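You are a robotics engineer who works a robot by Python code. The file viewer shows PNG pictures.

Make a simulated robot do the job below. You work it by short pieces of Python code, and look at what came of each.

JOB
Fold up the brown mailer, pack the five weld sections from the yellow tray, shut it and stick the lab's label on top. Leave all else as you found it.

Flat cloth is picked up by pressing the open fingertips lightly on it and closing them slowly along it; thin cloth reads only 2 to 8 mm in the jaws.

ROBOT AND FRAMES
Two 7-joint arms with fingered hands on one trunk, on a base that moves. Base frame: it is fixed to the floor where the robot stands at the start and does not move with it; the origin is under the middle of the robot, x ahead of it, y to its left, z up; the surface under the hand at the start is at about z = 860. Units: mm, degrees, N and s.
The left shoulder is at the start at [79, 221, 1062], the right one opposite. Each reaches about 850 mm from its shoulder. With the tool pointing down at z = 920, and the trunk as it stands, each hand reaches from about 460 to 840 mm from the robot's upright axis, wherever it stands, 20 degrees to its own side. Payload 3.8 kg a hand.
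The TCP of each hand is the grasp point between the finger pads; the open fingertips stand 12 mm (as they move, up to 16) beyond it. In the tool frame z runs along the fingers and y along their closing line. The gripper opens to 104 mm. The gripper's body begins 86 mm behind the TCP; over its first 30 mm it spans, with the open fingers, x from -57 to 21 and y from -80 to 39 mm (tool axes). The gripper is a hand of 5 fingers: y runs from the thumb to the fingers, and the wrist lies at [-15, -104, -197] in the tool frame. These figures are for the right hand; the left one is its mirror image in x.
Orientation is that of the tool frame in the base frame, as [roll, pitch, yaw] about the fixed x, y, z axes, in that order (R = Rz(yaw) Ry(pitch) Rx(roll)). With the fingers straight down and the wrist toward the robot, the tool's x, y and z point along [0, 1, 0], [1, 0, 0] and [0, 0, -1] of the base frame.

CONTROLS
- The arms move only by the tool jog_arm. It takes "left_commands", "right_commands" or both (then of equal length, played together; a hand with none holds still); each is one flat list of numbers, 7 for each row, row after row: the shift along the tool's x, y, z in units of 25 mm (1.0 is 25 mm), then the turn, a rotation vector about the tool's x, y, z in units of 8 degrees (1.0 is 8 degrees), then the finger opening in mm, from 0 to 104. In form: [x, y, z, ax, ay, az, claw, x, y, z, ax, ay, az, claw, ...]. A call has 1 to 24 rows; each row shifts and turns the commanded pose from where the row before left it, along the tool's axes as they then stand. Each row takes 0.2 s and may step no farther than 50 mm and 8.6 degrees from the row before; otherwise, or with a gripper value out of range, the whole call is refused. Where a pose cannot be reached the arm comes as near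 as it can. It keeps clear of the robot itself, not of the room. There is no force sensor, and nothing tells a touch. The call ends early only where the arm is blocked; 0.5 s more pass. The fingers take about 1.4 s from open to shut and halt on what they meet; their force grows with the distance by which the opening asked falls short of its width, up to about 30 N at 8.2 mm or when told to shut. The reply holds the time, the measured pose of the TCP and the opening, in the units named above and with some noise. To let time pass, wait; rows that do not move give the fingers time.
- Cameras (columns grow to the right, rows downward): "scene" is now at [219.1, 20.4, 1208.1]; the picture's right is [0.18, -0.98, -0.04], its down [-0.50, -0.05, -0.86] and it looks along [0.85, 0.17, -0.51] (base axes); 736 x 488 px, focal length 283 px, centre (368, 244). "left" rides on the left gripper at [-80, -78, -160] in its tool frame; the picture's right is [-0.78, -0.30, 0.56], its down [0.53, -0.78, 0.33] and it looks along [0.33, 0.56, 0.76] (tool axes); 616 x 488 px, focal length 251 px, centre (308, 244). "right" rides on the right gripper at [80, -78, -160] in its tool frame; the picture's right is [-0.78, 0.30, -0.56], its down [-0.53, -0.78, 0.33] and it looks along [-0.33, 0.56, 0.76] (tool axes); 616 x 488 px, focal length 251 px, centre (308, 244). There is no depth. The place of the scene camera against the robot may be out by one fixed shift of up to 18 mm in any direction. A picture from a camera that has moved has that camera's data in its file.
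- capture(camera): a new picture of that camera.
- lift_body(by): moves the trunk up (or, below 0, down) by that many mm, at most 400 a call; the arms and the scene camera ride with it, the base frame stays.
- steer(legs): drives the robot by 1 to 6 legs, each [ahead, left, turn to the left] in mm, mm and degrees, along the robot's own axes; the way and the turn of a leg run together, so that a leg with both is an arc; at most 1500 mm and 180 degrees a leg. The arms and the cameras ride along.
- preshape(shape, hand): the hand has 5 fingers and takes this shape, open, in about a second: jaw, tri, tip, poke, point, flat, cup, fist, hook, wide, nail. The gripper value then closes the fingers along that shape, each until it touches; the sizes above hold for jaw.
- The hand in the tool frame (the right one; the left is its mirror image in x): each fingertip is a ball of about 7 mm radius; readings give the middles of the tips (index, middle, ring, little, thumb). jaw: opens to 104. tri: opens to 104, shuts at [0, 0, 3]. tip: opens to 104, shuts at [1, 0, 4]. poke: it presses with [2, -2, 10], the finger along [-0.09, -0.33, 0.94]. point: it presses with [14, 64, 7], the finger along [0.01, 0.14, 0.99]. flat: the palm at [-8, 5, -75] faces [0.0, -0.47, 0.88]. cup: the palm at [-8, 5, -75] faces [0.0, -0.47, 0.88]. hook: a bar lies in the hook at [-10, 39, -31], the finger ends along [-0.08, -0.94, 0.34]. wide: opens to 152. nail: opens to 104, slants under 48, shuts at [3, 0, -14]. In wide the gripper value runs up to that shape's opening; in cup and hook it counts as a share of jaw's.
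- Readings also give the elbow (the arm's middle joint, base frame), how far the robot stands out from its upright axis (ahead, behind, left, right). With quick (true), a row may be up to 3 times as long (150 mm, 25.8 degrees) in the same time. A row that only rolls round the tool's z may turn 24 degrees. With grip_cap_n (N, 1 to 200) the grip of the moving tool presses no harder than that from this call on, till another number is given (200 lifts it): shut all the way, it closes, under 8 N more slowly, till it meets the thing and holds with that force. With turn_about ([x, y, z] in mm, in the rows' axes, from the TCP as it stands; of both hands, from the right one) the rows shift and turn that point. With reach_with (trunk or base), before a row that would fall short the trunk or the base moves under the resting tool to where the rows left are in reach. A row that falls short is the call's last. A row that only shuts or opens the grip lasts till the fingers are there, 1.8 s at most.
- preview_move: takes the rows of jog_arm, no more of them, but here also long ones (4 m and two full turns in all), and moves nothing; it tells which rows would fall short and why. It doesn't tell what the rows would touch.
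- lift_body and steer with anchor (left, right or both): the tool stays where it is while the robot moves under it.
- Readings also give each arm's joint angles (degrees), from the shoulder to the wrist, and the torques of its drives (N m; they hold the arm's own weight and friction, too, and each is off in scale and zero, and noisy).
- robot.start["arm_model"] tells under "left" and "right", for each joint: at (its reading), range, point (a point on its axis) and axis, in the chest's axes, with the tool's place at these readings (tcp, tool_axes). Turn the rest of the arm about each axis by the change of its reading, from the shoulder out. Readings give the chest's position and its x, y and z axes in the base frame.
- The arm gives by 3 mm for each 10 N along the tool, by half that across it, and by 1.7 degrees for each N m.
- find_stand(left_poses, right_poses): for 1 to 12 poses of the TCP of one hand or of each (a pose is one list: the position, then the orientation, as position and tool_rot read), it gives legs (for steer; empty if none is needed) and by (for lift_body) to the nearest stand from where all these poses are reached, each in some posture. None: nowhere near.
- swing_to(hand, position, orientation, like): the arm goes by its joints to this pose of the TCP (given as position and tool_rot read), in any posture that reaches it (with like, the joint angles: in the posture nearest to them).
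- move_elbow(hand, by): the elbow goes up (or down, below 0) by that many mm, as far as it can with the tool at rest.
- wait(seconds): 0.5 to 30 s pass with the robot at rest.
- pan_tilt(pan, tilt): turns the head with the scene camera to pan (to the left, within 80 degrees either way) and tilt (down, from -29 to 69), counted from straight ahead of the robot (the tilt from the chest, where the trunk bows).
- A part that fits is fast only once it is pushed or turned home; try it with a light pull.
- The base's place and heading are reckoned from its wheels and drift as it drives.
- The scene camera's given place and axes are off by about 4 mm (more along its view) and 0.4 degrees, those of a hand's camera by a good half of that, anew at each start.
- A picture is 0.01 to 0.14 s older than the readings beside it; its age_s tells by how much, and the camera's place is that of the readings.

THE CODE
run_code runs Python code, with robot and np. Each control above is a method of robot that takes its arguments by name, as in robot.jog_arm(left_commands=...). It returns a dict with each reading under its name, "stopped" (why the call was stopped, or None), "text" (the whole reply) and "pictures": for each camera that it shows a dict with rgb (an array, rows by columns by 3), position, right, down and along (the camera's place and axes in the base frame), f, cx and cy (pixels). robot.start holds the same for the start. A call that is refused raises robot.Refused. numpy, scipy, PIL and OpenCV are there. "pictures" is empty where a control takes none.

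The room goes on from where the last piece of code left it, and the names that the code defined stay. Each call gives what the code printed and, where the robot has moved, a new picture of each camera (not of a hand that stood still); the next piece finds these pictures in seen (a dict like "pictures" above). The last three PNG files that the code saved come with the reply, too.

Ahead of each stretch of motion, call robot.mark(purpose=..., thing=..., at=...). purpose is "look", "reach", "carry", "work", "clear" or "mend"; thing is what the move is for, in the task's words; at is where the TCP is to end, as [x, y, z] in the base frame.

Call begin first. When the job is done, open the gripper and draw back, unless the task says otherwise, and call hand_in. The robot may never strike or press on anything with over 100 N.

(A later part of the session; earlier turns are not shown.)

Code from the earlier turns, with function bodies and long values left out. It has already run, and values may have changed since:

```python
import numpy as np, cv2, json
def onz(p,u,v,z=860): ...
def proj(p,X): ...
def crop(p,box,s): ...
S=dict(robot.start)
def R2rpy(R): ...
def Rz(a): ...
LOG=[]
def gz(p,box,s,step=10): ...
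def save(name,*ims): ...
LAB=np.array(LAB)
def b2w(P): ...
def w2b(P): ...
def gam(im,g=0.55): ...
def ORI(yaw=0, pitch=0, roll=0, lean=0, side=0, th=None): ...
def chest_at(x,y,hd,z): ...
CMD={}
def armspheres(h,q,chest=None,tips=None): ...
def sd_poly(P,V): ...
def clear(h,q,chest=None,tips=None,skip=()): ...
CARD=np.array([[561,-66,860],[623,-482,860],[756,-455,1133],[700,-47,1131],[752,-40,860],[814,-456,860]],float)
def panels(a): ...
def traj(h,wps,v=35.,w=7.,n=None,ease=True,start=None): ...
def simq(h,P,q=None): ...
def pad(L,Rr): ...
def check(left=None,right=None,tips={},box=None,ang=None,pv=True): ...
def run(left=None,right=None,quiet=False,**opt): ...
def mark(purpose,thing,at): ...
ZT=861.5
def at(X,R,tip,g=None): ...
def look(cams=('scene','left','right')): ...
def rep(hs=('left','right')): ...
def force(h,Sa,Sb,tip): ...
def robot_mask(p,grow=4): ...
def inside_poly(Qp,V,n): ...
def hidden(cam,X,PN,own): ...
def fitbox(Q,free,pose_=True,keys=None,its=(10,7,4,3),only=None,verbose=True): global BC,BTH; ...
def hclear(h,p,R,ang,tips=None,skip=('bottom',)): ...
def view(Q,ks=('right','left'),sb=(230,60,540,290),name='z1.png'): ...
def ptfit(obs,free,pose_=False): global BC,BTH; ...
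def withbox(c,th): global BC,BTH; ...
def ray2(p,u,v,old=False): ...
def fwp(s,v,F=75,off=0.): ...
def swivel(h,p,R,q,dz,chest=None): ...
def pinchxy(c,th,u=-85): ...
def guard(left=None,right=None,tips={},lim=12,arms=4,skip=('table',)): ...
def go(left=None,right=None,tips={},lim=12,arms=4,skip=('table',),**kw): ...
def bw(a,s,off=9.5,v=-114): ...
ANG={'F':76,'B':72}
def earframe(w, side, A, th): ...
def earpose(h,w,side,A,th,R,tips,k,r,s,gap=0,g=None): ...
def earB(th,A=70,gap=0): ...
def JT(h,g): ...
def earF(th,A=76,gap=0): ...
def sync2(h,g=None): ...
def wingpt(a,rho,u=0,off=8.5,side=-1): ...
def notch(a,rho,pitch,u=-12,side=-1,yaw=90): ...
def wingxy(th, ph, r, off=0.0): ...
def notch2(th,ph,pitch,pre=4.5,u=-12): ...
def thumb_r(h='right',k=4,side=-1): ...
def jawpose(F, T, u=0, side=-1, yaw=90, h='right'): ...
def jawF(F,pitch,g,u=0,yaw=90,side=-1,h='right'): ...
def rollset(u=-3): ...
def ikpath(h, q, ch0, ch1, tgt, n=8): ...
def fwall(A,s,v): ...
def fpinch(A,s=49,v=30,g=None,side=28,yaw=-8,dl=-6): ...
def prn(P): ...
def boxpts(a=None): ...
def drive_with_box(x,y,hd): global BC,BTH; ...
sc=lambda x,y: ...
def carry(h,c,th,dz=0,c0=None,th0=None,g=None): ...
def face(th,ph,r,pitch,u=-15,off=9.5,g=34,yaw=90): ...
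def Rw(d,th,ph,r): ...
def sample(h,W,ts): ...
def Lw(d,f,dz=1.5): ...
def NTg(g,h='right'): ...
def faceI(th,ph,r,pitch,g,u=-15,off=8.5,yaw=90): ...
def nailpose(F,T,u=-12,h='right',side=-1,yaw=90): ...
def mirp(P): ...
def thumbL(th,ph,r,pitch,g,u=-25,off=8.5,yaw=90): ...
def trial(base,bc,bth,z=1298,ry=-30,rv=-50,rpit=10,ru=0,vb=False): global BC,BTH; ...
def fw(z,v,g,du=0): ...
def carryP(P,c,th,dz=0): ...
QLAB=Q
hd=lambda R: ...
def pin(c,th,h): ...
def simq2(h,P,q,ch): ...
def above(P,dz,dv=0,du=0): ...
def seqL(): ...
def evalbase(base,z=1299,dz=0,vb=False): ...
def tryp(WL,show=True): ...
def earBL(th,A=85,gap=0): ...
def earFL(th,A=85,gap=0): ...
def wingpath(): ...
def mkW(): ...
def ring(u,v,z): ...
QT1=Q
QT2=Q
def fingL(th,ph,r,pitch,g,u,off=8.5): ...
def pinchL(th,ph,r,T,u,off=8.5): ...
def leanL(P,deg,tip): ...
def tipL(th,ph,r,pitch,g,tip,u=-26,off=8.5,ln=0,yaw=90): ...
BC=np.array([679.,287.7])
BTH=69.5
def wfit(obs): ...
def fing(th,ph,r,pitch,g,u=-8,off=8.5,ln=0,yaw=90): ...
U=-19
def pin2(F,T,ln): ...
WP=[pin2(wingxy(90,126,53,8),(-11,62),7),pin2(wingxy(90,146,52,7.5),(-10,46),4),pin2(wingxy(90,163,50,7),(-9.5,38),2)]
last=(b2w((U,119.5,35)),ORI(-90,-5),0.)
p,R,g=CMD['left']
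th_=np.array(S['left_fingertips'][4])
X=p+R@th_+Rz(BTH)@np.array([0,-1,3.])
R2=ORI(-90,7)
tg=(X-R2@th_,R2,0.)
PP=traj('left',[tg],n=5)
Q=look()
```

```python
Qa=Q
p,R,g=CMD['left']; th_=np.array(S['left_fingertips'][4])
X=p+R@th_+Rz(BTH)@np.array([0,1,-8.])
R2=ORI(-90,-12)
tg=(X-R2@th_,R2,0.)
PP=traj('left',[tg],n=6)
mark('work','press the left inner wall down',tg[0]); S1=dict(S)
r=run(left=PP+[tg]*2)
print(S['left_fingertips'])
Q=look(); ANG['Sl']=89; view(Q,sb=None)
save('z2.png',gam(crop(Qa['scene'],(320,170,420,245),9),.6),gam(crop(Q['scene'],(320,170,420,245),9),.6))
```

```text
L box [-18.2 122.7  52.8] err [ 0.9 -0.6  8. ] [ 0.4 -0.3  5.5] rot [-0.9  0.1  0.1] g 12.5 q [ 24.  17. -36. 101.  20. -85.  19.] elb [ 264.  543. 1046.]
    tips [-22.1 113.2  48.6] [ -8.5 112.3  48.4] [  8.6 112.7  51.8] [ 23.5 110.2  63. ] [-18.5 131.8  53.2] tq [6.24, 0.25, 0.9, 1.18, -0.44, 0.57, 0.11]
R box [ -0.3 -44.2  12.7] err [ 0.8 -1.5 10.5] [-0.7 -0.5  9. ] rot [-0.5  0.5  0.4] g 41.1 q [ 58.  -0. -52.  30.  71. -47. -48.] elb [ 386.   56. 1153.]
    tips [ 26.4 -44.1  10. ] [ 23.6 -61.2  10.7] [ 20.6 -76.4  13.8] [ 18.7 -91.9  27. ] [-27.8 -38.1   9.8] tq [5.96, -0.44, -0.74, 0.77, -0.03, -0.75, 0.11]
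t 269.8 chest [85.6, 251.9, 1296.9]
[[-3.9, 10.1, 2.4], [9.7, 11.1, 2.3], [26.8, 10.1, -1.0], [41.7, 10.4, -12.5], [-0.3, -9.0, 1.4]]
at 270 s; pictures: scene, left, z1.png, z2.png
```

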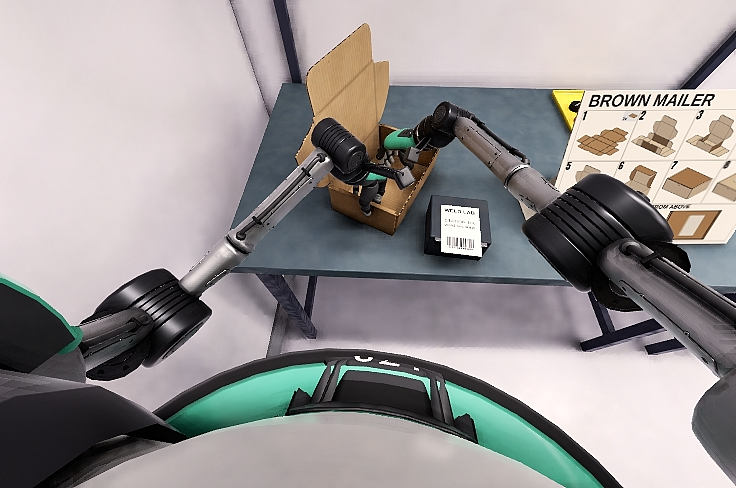

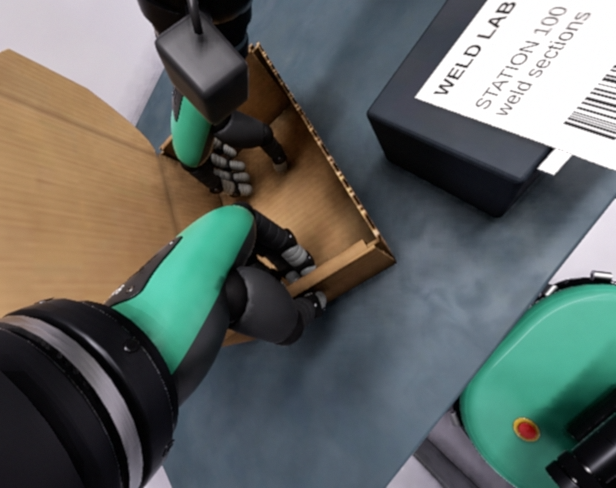

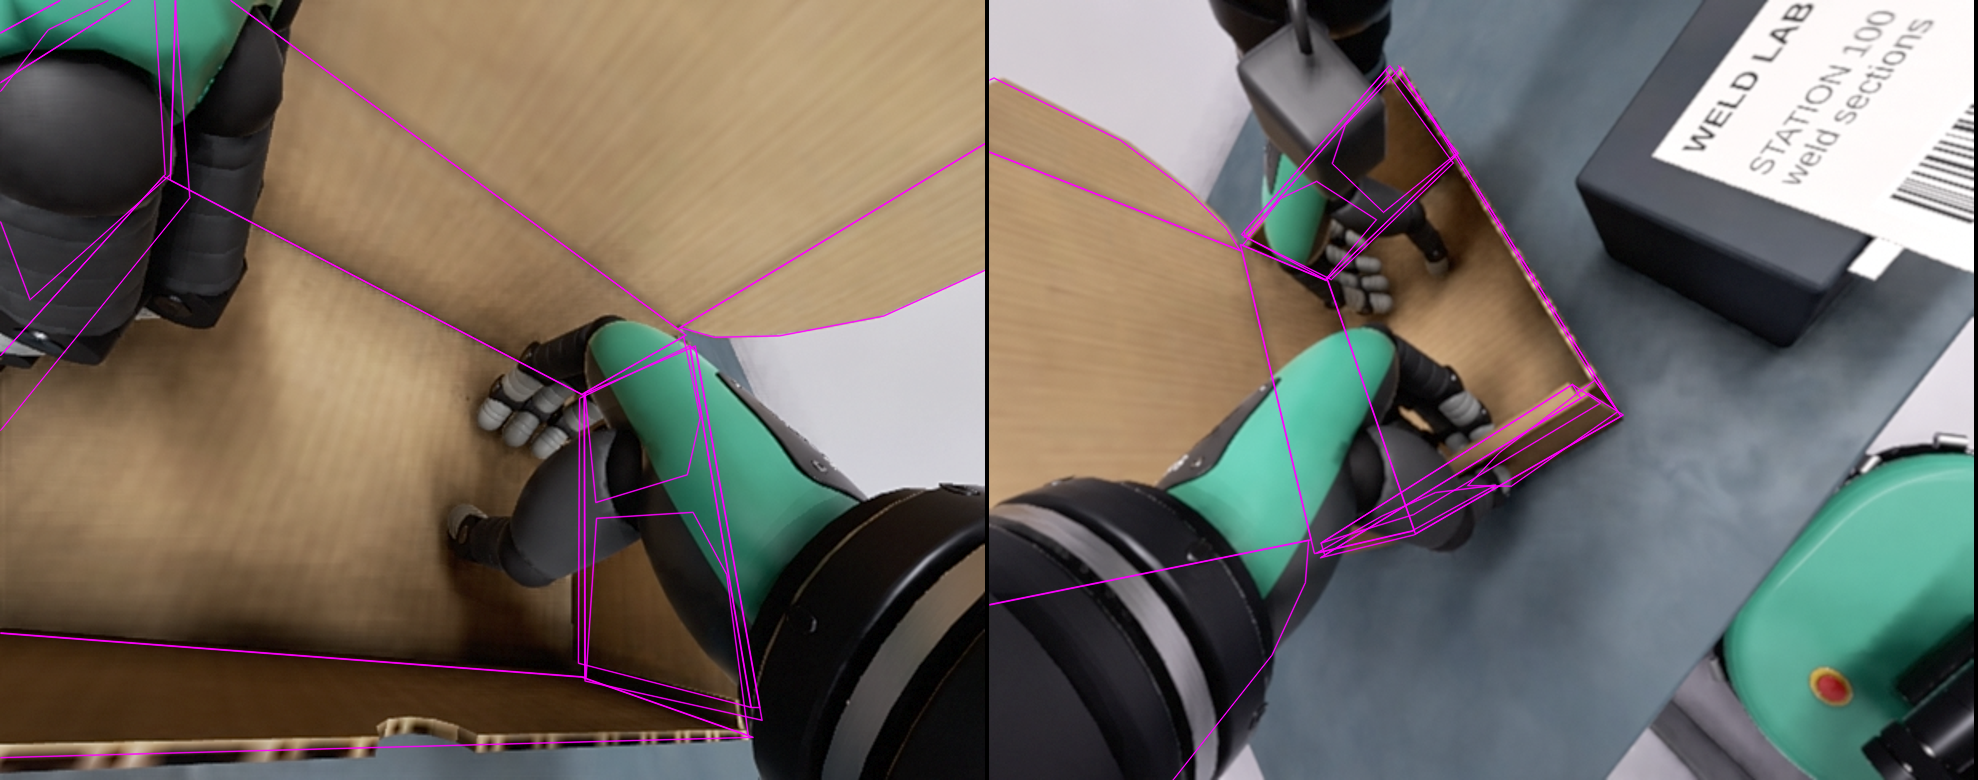

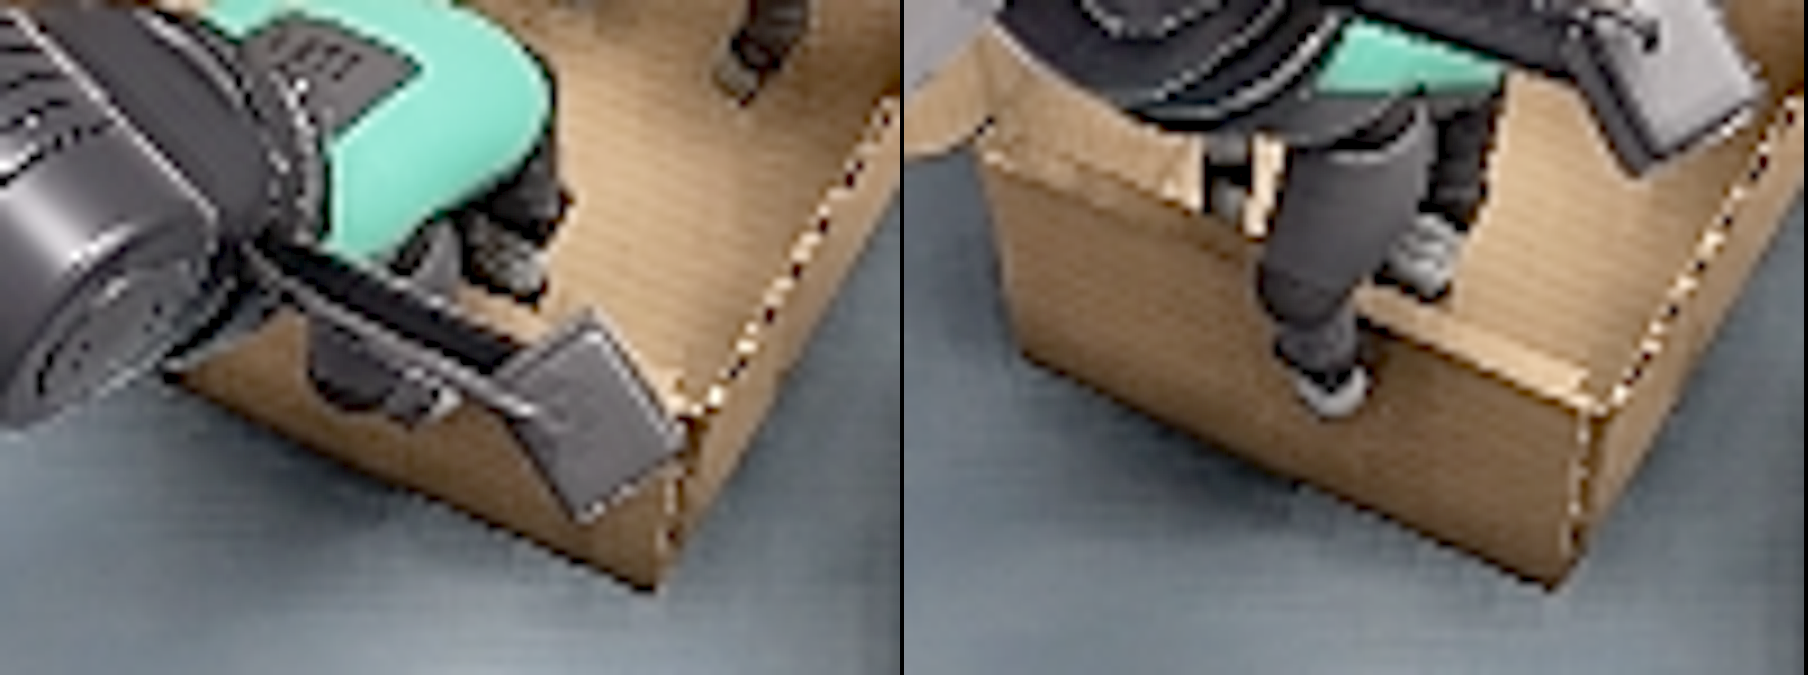

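```python
R2=ORI(-90,-4)
tg=(b2w((-18,120.5,56)),R2,32.)
PP=traj('left',[tg],n=3); PP=[(a,b,32.) for a,b,c in PP]
p,R,g=CMD['left']
mark('work','check that the left tabs hold',tg[0])
r=run(left=[(p,R,22.)]+PP+[tg])
print(S['left_fingertips'])
Q=look(); fitbox(Q,['F','B','Sl']); view(Q,sb=None)
save('z2.png',gam(crop(Q['right'],(0,100,200,320),4.5),.45),gam(crop(Q['left'],(230,200,430,370),5),.6))
```

```text
L box [-16.7 120.7  57.1] err [2.4 0.3 1.2] [0.2 0.2 1.1] rot [-0.   0.1  0.2] g 32.5 q [ 20.  20. -36. 107.  17. -78.  20.] elb [ 243.  557. 1042.]
    tips [-22.6  97.6  52. ] [-6.  97.9 52. ] [ 9.8 98.1 54.9] [26.  94.9 67.7] [-17.4 144.8  55.4] tq [10.77, -0.87, 2.9, 6.62, -0.21, 0.79, 0.06]
R box [  0.2 -44.6  13.8] err [ 1.1 -1.6 10.5] [-0.  -1.1 11.2] rot [-0.3  0.6  0.4] g 40.8 q [ 58.  -0. -52.  30.  71. -47. -48.] elb [ 386.   56. 1153.]
    tips [ 26.9 -44.5  11. ] [ 24.1 -61.6  11.7] [ 21.1 -76.8  14.8] [ 19.2 -92.3  27.9] [-27.5 -39.3   9.6] tq [5.42, 0.34, -1.13, 0.08, -0.38, -0.52, -0.01]
t 271.9 chest [87.3, 251.9, 1299.2]
[[-6.0, 23.4, 3.5], [10.6, 23.2, 3.5], [26.4, 22.9, 0.6], [42.6, 25.2, -12.4], [-0.6, -23.9, 3.4]]
fit [687.6 285.1] 69.57 {'F': 86.1, 'B': 85.8, 'L': -0.9, 'eBr': 88, 'eFr': 88, 'K': -0.0, 'Sr': 87.0, 'Ir': 180, 'eBl': 88, 'eFl': 84, 'Sl': 89.3, 'Il': 176} n {'scene': 123, 'left': 72, 'right': 33} med 0.41 {'F': 50, 'B': 0, 'Sl': 18}
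at 272 s; pictures: scene, left, z1.png, z2.png
```

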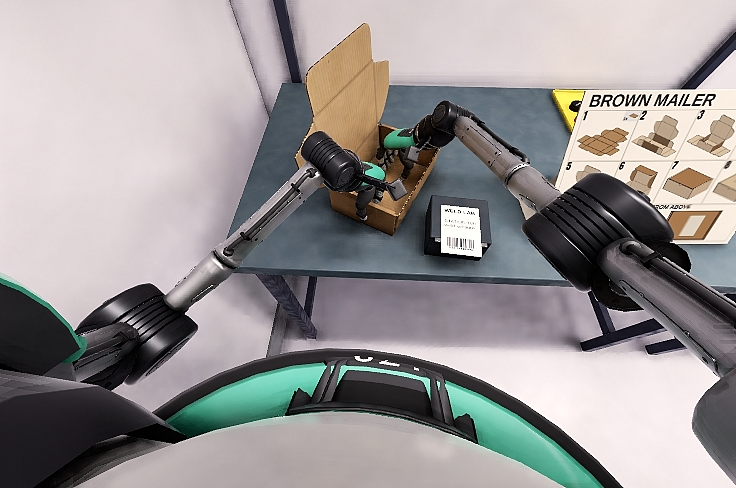

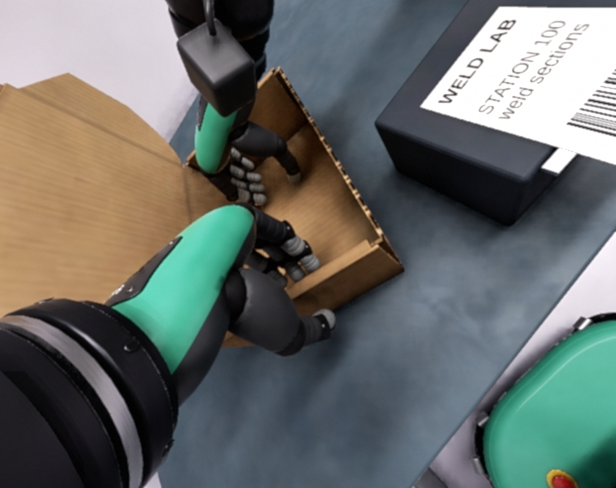

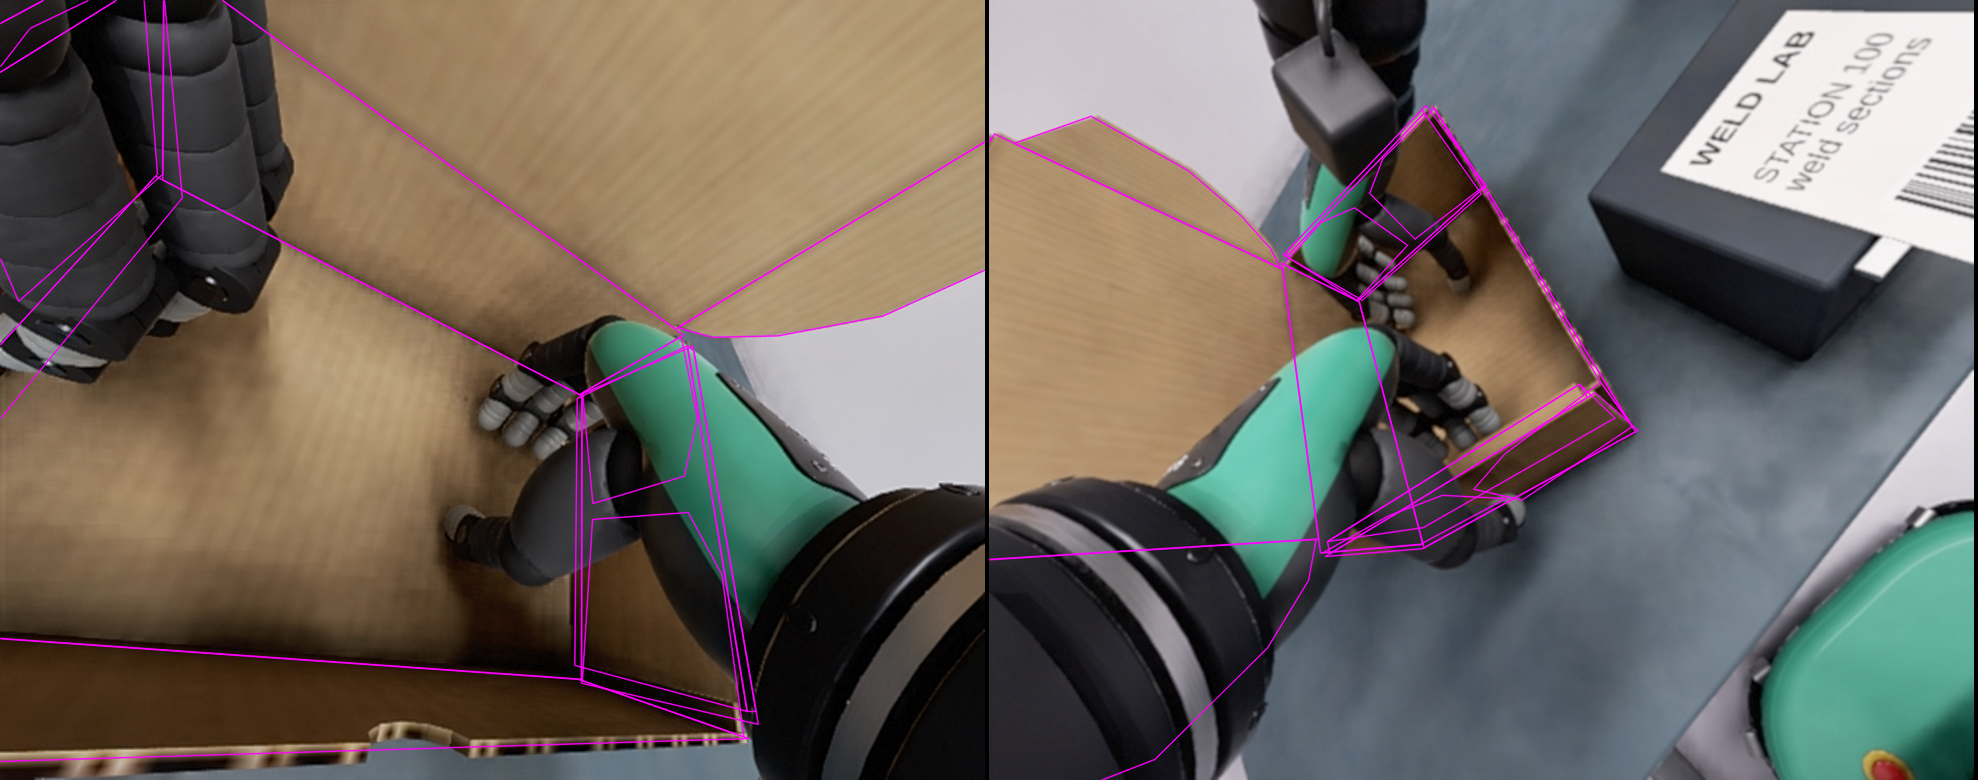

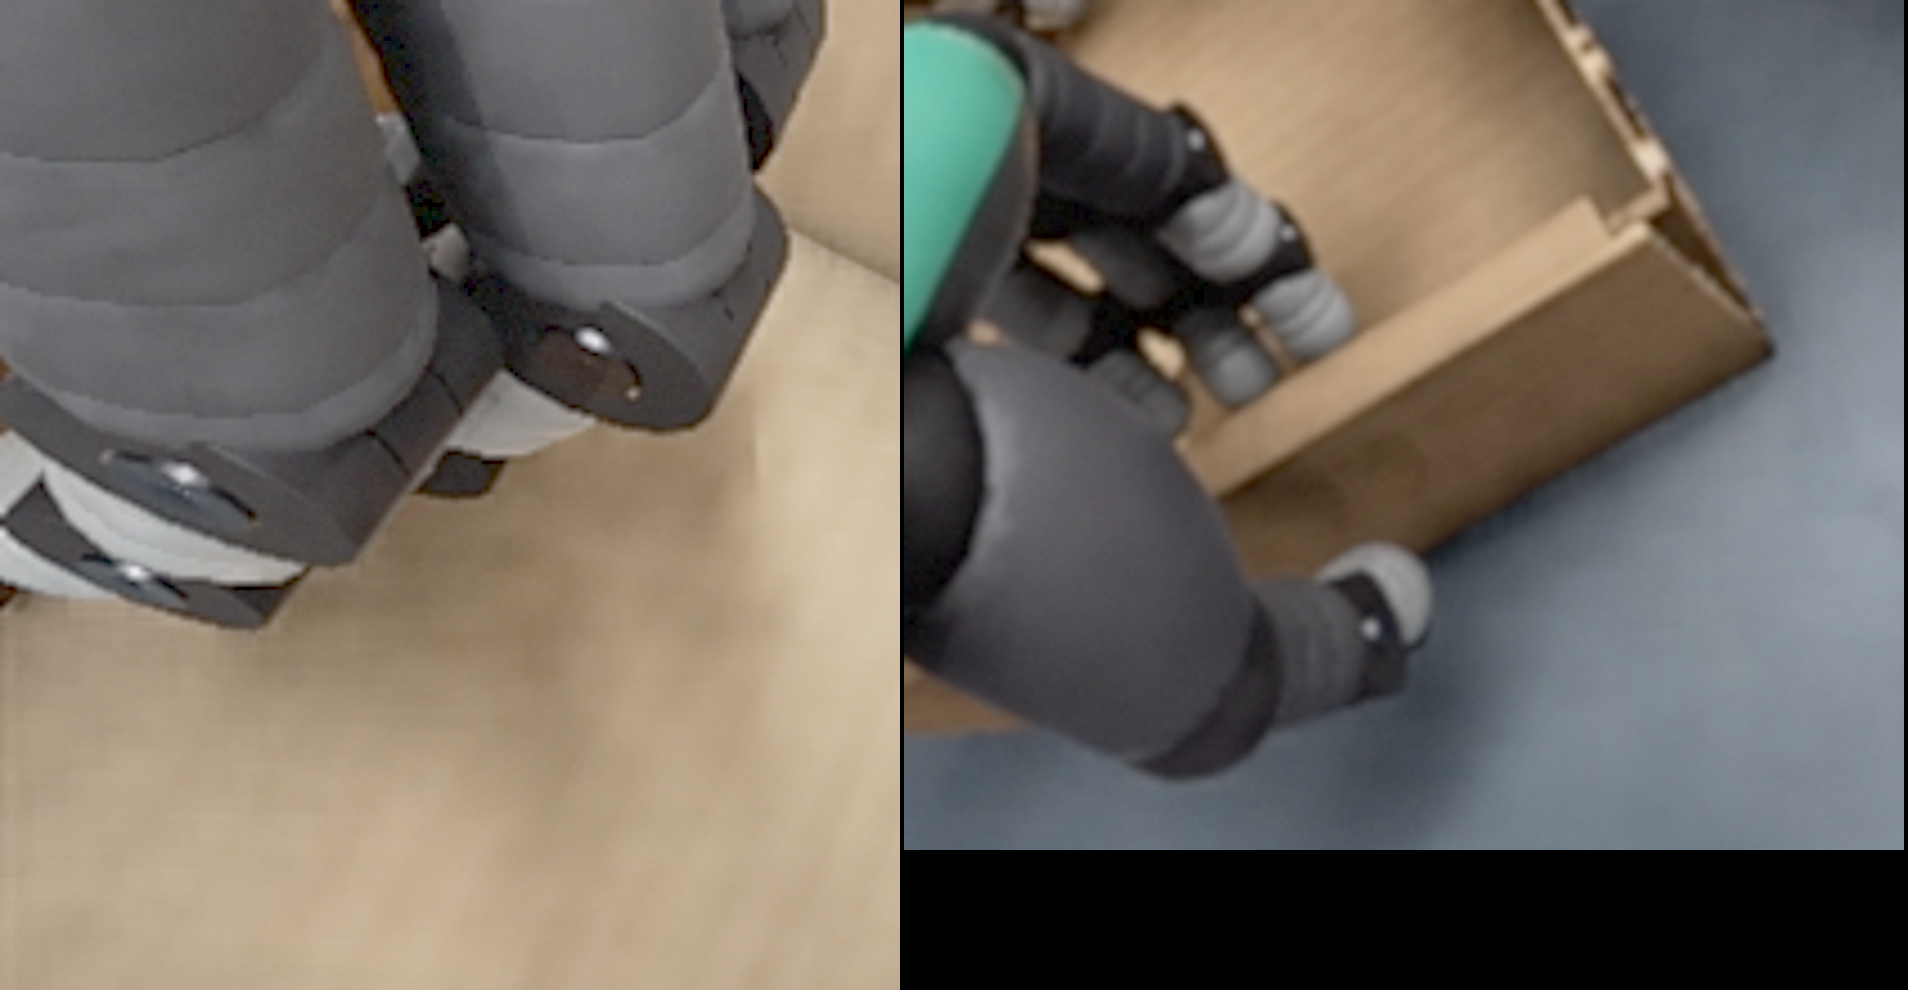

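```python
ANG.update(Il=180,Sl=89,eBl=90,eFl=90)
save('z1.png',gz(QT2['left'],(395,15,555,120),10,10))
save('z2.png',gz(QT1['left'],(440,40,560,120),8,10),gz(QLAB['scene'],(545,80,600,140),11,10))
for k in(QT1['left'],QT2['left'],QLAB['scene']): print(k['position'])
```

```text
[ 299.6  287.1 1051.9]
[ 453.   255.8 1098.6]
[ 199.9  259.5 1406.6]
at 272 s; pictures: z1.png, z2.png
```

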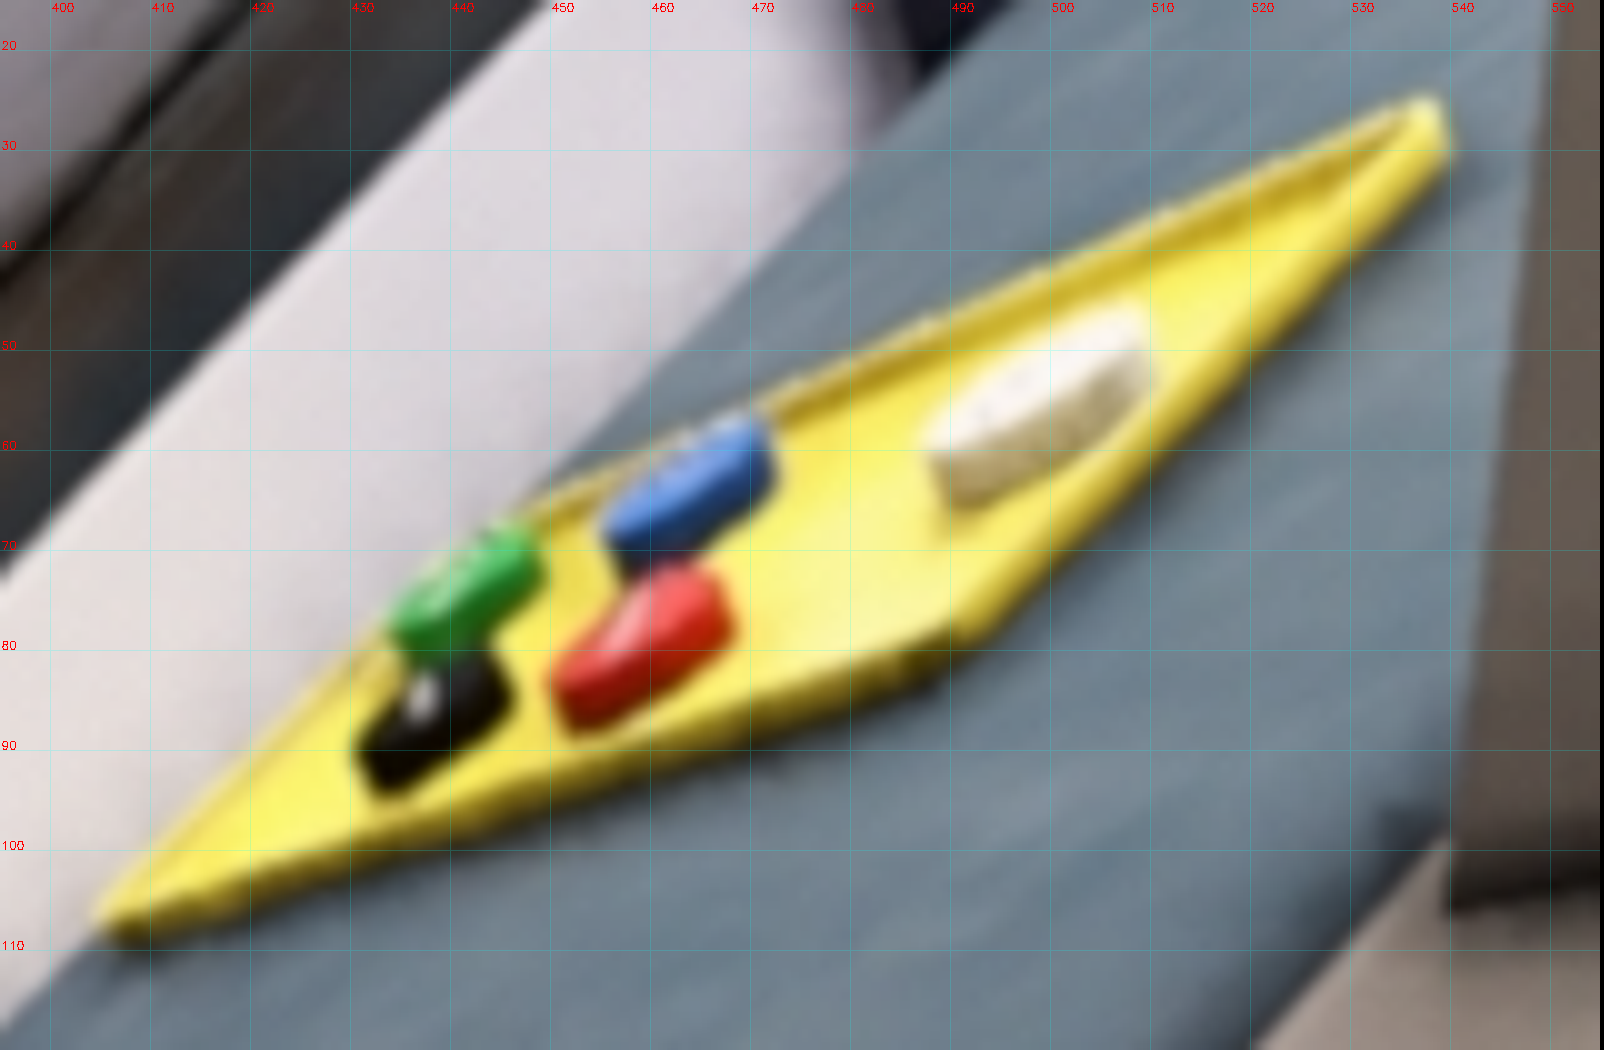

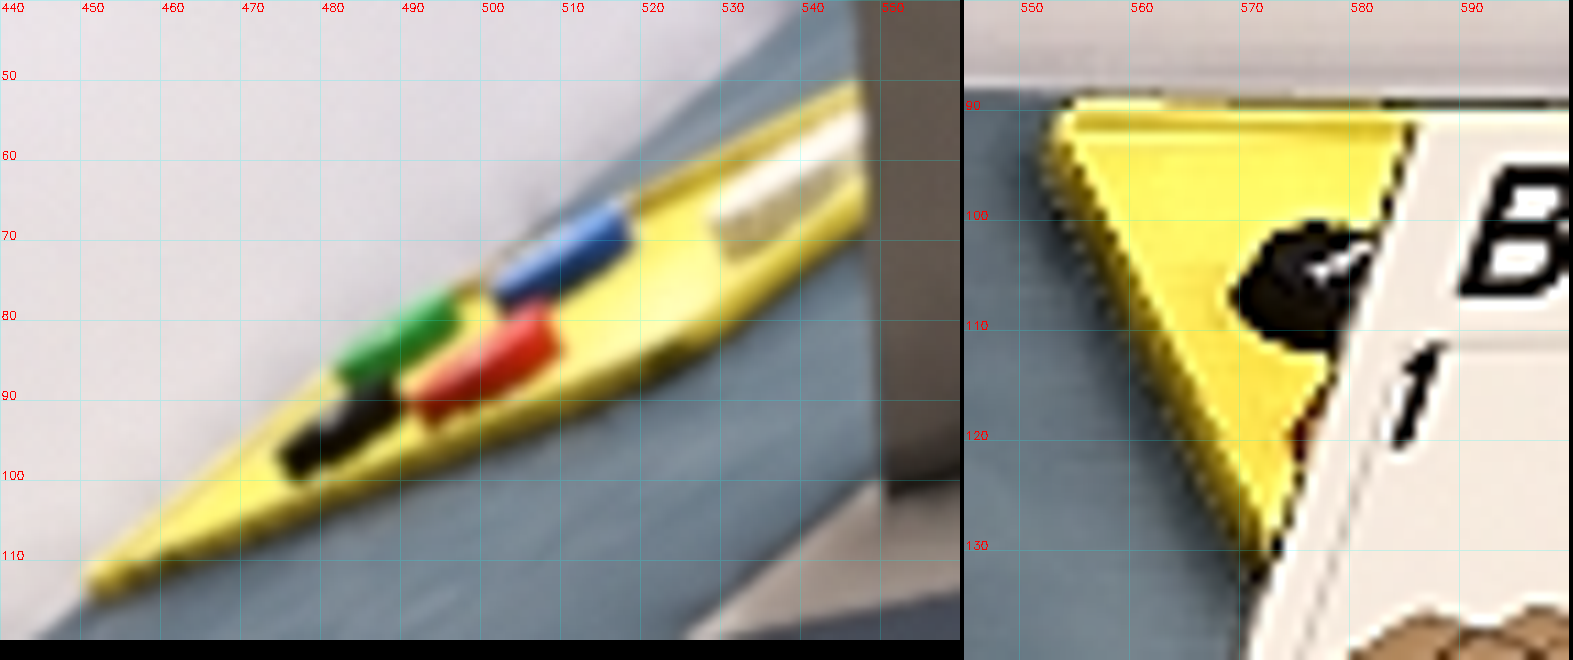

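```python
A,B,C=QT2['left'],QT1['left'],QLAB['scene']
def tr(obs):
    M=np.zeros((3,3));b=np.zeros(3)
    for p,(u,v) in obs:
        d=p['along']+p['right']*(u-p['cx'])/p['f']+p['down']*(v-p['cy'])/p['f']; d/=np.linalg.norm(d); N=np.eye(3)-np.outer(d,d); M+=N;b+=N@p['position']
    X=np.linalg.solve(M,b); return X,[np.round(proj(p,X[None])[0]-uv,1) for p,uv in obs]
print('far-left top',tr([(A,(404.5,107)),(B,(450.5,111.5)),(C,(553.3,90))]))
print('black ctr',tr([(A,(438.3,87)),(B,(482.3,93.5)),(C,(577,106))]))
for nm,a,b in(('black',(438.3,87),(482.3,93.5)),('green',(441.7,75),(489.7,82.5)),('red',(459.2,80),(500.5,86)),('blue',(464,65),(510.3,72.3)),('white',(499,55.7),(540,63))):
    print(nm,onz(A,*a,ZT+11).round(),onz(B,*b,ZT+11).round())
for uv in((404.5,107),(490.5,77),(537.5,25.5),(445,66.5)): print('rim',onz(A,*uv,ZT+10).round())
for uv in((407,111),(492.5,81.5),(540,30.5)): print('foot',onz(A,*uv,ZT).round())
for uv,uv2 in (((450,83),(467,72)),((488,60.5),(508,46.5))):
    print(np.linalg.norm(onz(A,*uv,ZT+18)-onz(A,*uv2,ZT+18)))
# heights
for uv,uv2 in(((450,83.5),(452.5,89)),((488,61),(490.5,66.5)),((537.5,25),(540,30.5))):
    f=onz(A,*uv2,ZT+2); zs=np.arange(0,40,.5); e=[np.linalg.norm(proj(A,(f+[0,0,z])[None])[0]-uv) for z in zs]; print('h',zs[np.argmin(e)],min(e))
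```

```text
far-left top (array([1151.6, -200.9,  877. ]), [array([-1. , -0.2]), array([-0.5,  0.4]), array([0.7, 1. ])])
black ctr (array([1076.8, -255.5,  876.6]), [array([-1.2,  0.3]), array([ 0.1, -0.2]), array([0.3, 0.8])])
black [1084. -265.  872.] [1093. -266.  872.]
green [1137. -332.  872.] [1150. -338.  872.]
red [1019. -266.  872.] [1029. -269.  872.]
blue [1071. -341.  872.] [1085. -349.  872.]
white [ 962. -320.  872.] [ 967. -320.  872.]
rim [1162. -210.  872.]
rim [ 916. -236.  872.]
rim [ 941. -401.  872.]
rim [1176. -385.  872.]
foot [1150. -203.  862.]
foot [ 915. -236.  862.]
foot [ 936. -397.  862.]
36.68348037729097
38.30838732928134
h 14.5 0.19836438266259468
h 13.0 0.6466667943290787
h 11.5 1.2205762873018549
at 272 s; pictures: none, as the robot has not moved
```

```python
PUCK=dict(white=(958,-315),red=(1014,-260),black=(1079,-258),blue=(1066,-334),green=(1128,-325))
TRAY=np.array([(1152,-202),(913,-233),(936,-397),(1173,-370)],float)
print(CARD, LAB)
def W_(x,y,z,hd,pit=0,roll=0): return (np.array([x,y,z],float),ORI(0,pit,roll,th=hd),50.)
D=np.array([-60,320.])
def stand(base,z,vb=False):
    ch=chest_at(*base,z); ch0=(np.array(S['chest position']),np.array(S['chest axes']).T)
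    q=np.array([10,15,-25,110,5,-70,10.]); c=ch
    L=[('via',W_(900,40,960,-60,10)),('pinch',W_(945,-229,872,-82,12)),('pend',W_(945+D[0],-229+D[1],872,-82,12))]
    for k,v in PUCK.items(): L.append((k,W_(v[0]+D[0],v[1]+D[1],874,-35)))
    L+=[('pl1',W_(805,230,875,0)),('pl2',W_(800,340,875,0)),('over',W_(805,230,975,0))]
    o=[]
    for nm,P in L:
        q,e,pts=ikpath('left',q,c,ch,P); cl=clear('left',q,ch,JT('left',50))
        o.append((nm,round(e),round(q[3]),cl['card'][0],cl['wall'][0]))
        if vb: print('  ',nm,q.round(),round(e),'elb',pts[3].round(),'wr',pts[5].round(),cl)
    a=np.array([t[1:] for t in o]); print(base,z,'err',a[:,0].max(),'q4',a[:,1].min(),a[:,1].max(),'card',a[:,2].min(),'wall',a[:,3].min())
for y in(40,100,160):
    for hd_ in(-45,-60,-75):
        stand((round(477-.096*y-205),y,hd_),1298)
p,R,_=W_(1128,-325,874,-30)
print(robot.find_stand(left_poses=[[*map(float,p),*map(float,R2rpy(R))]])['text'])
p,R,_=W_(945,-229,872,-82,12)
print(robot.find_stand(left_poses=[[*map(float,p),*map(float,R2rpy(R))]])['text'])
```

```text
[[ 561.  -66.  860.]
 [ 623. -482.  860.]
 [ 756. -455. 1133.]
 [ 700.  -47. 1131.]
 [ 752.  -40.  860.]
 [ 814. -456.  860.]] [[587.1 172.1 929.7]
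 [594.5  94.  929.2]
 [477.8  83.5 928.4]
 [470.5 161.5 928.9]]
(268, 40, -45) 1298 err 151 q4 3 101 card 18 wall 189
(268, 40, -60) 1298 err 0 q4 52 137 card 76 wall 267
(268, 40, -75) 1298 err 0 q4 65 134 card 86 wall 332
(262, 100, -45) 1298 err 152 q4 3 97 card 27 wall 214
(262, 100, -60) 1298 err 0 q4 31 139 card 57 wall 210
(262, 100, -75) 1298 err 0 q4 57 139 card 86 wall 266
(257, 160, -45) 1298 err 146 q4 3 92 card 27 wall 271
(257, 160, -60) 1298 err 75 q4 28 137 card 61 wall 248
(257, 160, -75) 1298 err 0 q4 39 142 card 78 wall 204
legs: [[225.0, -450.0, 0.0], [0.0, 0.0, -60.0]]
by: -200.0
legs: [[300.0, -375.0, 0.0]]
by: -200.0
at 272 s; pictures: scene
```

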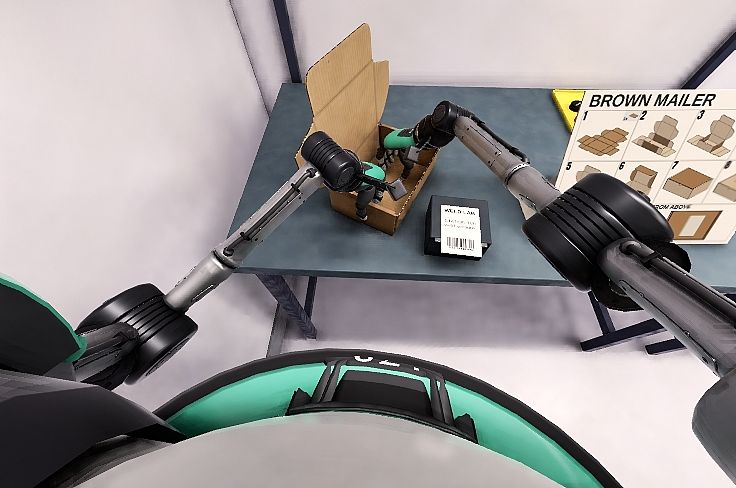

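```python
sync2('left',32.)
pL,RL,_=CMD['left']; pr,Rr,_=CMD['right']; Rb=Rz(BTH)
A1=dict(F=86,B=86,L=-1,eBr=90,eFr=90,Sr=88,Ir=180,eBl=90,eFl=90,Sl=89,Il=180)
ANG=dict(A1)
def fwR(z,v,g,du=0): return at((-79.5-(z-1.5)*np.tan(np.radians(4))+du,v,z),ORI(0,4),(0,0,3),g)
WL=[(pL+Rb@np.array([-2,0,50]),RL,34),(np.array([505,345,985.]),ORI(0,-8,th=-22),40),(np.array([480,400,975.]),ORI(0,-10,th=-20),50)]
WR=[(pr+Rb@np.array([-6,0,70]),Rr,40),fwR(104,-42,40,14),fwR(88,-42,40),fwR(52,-42,38)]
PL=traj('left',WL,v=24); PR=[CMD['right']]*2+traj('right',WR,v=20)
check(left=PL,right=PR,tips={'left':JT('left',34),'right':JT('right',40)},box='both')
G=fwR(52,-42,0)
NB=((800,292),5.)
WT=[carryP(G,c,th,1.5) for c,th in(((742,292),42),NB)]
PT=traj('right',WT,v=30,w=5.5,start=G); sq=simq('right',PT,simq('right',PR)[-1][0]); SLs=armspheres('left',simq('left',PL)[-1][0],tips=JT('left',50))
for i in range(0,len(PT),3):
    s=sq[i]; C,rr,nn=armspheres('right',s[0],tips=JT('right',3)); D_=np.linalg.norm(C[:,None]-SLs[0][None],axis=2)-rr[:,None]-SLs[1][None]
    print(i,PT[i][0].round(),s[0].round(),round(s[1]),{k:v for k,v in clear('right',s[0],tips=JT('right',3)).items() if k in('printer','card')},round(D_.min()))
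# does the turning box clear the waiting left hand?
b0,t0=BC.copy(),BTH
for c,th in((b0,t0),((715,290),56),((742,292),42),((770,292),24),NB):
    BC=np.array(c,float);BTH=th; print(th,min((round((sd_poly(w2b(SLs[0]),V)-SLs[1]).min()),n) for n,V in panels(A1).items()))
BC,BTH=b0,t0
```

```text
left 14 rows; ikerr 0.0 margin [ 74.  42. 112.  14. 135.  21. 151.] q end [  8.  34. -22. 130.  29. -92.  20.] elbow [ 185.  626. 1055.]
    {'table': (60, 'f1', 0), 'printer': (82, 'f0', 0), 'label': (102, 'f0', 0), 'card': (327, 'f0', 1), 'wall': (22, 'upper', 8)}
right 14 rows; ikerr 0.0 margin [111.  21.  94.  24.  86.  50. 117.] q end [ 53.  18. -49.  55.  78. -61. -55.] elbow [ 363.  -37. 1138.]
    {'table': (-7, 'thumb', 0), 'printer': (48, 'thumb', 12), 'label': (79, 'thumb', 12), 'card': (74, 'wrist', 11), 'wall': (433, 'f0', 0)}
    arms apart (23, 'palm', 'cam', 1)
    box left {'eFl': (16, 'f1', 0), 'eBl': (18, 'f2', 0), 'Sl': (15, 'thumb', 0), 'spl': (16, 'thumb', 0), 'Il': (13, 'f1', 0), 'Dl': (9, 'f3', 8)}
    box right {'bottom': (-6, 'f1', 0), 'spr': (17, 'palm', 0), 'Ir': (17, 'f3', 1), 'F': (13, 'thumb', 8)}
    preview: every row is in reach | left fingertips at the last pose, as now bent (base frame): [[499.0, 386.0, 966.0], [505.0, 402.0, 966.0], [511.0, 417.0, 970.0], [520.0, 431.0, 981.0], [458.0, 408.0, 975.0]] | right fingertips at the last pose, as now bent (base frame): [[701.0, 219.0, 914.0], [717.0, 215.0, 914.0], [733.0, 208.0, 918.0], [748.0, 204.0, 930.0], [688.0, 167.0, 911.0]]
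0 [699. 193. 917.] [ 52.  19. -49.  57.  77. -59. -51.] 0 {'printer': (53, 'thumb'), 'card': (78, 'wrist')} 217
3 [705. 200. 918.] [ 50.  21. -52.  66.  64. -52. -25.] 0 {'printer': (55, 'thumb'), 'card': (104, 'wrist')} 179
6 [711. 210. 918.] [ 48.  20. -53.  71.  45. -50.   3.] 0 {'printer': (58, 'thumb'), 'card': (140, 'wrist')} 139
9 [716. 226. 918.] [ 47.  16. -53.  72.  26. -56.  27.] 0 {'printer': (63, 'thumb'), 'card': (180, 'fore')} 105
12 [721. 243. 918.] [ 47.   9. -54.  68.  13. -62.  44.] 0 {'printer': (73, 'thumb'), 'card': (209, 'fore')} 92
69.57162621780782 (7, 'Dl')
56 (81, 'Dl')
42 (95, 'Sl')
24 (119, 'F')
5.0 (171, 'F')
at 272 s; pictures: scene
```

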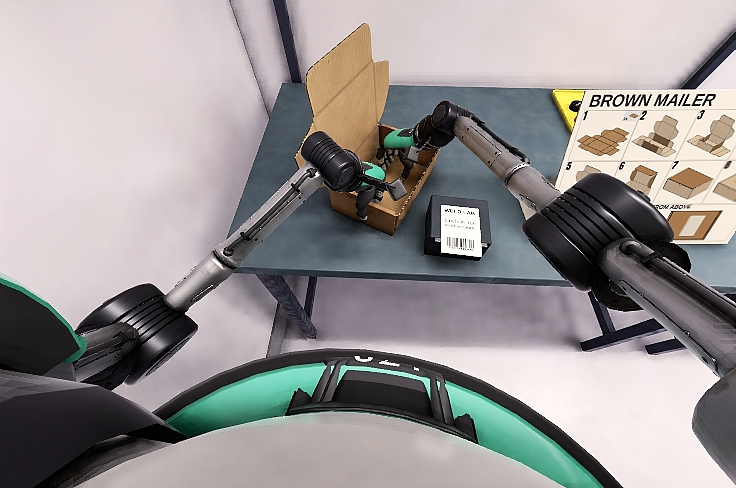

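```python
WL=[(pL+Rb@np.array([-2,0,48]),RL,34),(np.array([505,352,972.]),ORI(0,-10,th=-12),44)]
PL=traj('left',WL,v=22)
tps={'left':JT('left',34),'right':JT('right',40)}
check(left=PL,right=PR,tips=tps,box='both',pv=False)
SLs=armspheres('left',simq('left',PL)[-1][0],tips=JT('left',44))
print(min(round((np.linalg.norm(armspheres('right',s[0])[0][:,None]-SLs[0][None],axis=2)-armspheres('right',s[0])[1][:,None]-SLs[1][None]).min()) for s in sq))
mark('reach','front wall of the mailer',PR[-1][0])
r=go(left=PL,right=PR,tips=tps,lim=20)
Q=look(); fitbox(Q,['F','B','Sl']); view(Q)
```

```text
left 14 rows; ikerr 0.0 margin [ 82.  42. 112.  20. 145.  18. 144.] q end [ 16.  24. -30. 124.  18. -97.  28.] elbow [ 220.  579. 1041.]
    {'table': (60, 'f1', 0), 'printer': (82, 'f0', 0), 'label': (102, 'f0', 0), 'card': (327, 'f0', 1), 'wall': (72, 'upper', 6)}
right 14 rows; ikerr 0.0 margin [111.  21.  94.  24.  86.  50. 117.] q end [ 53.  18. -49.  55.  78. -61. -55.] elbow [ 363.  -37. 1138.]
    {'table': (-7, 'thumb', 0), 'printer': (48, 'thumb', 12), 'label': (79, 'thumb', 12), 'card': (74, 'wrist', 11), 'wall': (433, 'f0', 0)}
    arms apart (23, 'palm', 'cam', 2)
    box left {'eFl': (16, 'f1', 0), 'eBl': (18, 'f2', 0), 'Sl': (15, 'thumb', 0), 'spl': (15, 'thumb', 0), 'Il': (13, 'f1', 0)}
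    box right {'bottom': (-6, 'f1', 0), 'spr': (17, 'palm', 0), 'Ir': (17, 'f3', 1), 'F': (13, 'thumb', 8)}
52
L box [ -0.8 192.7 108.7] err [ 1.1 -2.1 -2.3] [-0.5 -1.4 -1.3] rot [-0.1  0.1 -0.1] g 43.3 q [ 15.  24. -30. 124.  18. -96.  28.] elb [ 222.  580. 1040.]
    tips [ -2.3 165.4  99.7] [ 14.7 166.7 100.1] [ 31.3 167.5 103.5] [ 45.8 165.2 115.4] [ -5.5 222.5 111.3] tq [8.74, 0.26, 3.08, 5.71, -0.26, 0.61, 0.08]
R box [-84.  -42.5  53.6] err [ 0.2 -0.4 -1.9] [-1.6 -0.6 -0.9] rot [0.1 0.1 0.1] g 38.0 q [ 53.  19. -50.  56.  79. -60. -54.] elb [ 365.  -42. 1136.]
    tips [-57.8 -36.9  51.5] [-56.8 -54.   51.4] [-58.2 -70.7  55.6] [-56.  -85.4  67.9] [-110.5  -42.    48.6] tq [17.43, 1.71, 4.89, 4.39, 0.68, 0.36, 0.1]
t 275.8 chest [90.2, 250.9, 1299.4]
fit [685.  283.6] 69.61 {'F': 86.8, 'B': 85.5, 'L': -1, 'eBr': 90, 'eFr': 90, 'Sr': 88, 'Ir': 180, 'eBl': 90, 'eFl': 90, 'Sl': 87.6, 'Il': 180} n {'scene': 115, 'left': 91, 'right': 56} med 0.43 {'F': 45, 'B': 0, 'Sl': 20}
at 276 s; pictures: scene, right, left, z1.png, z2.png
```

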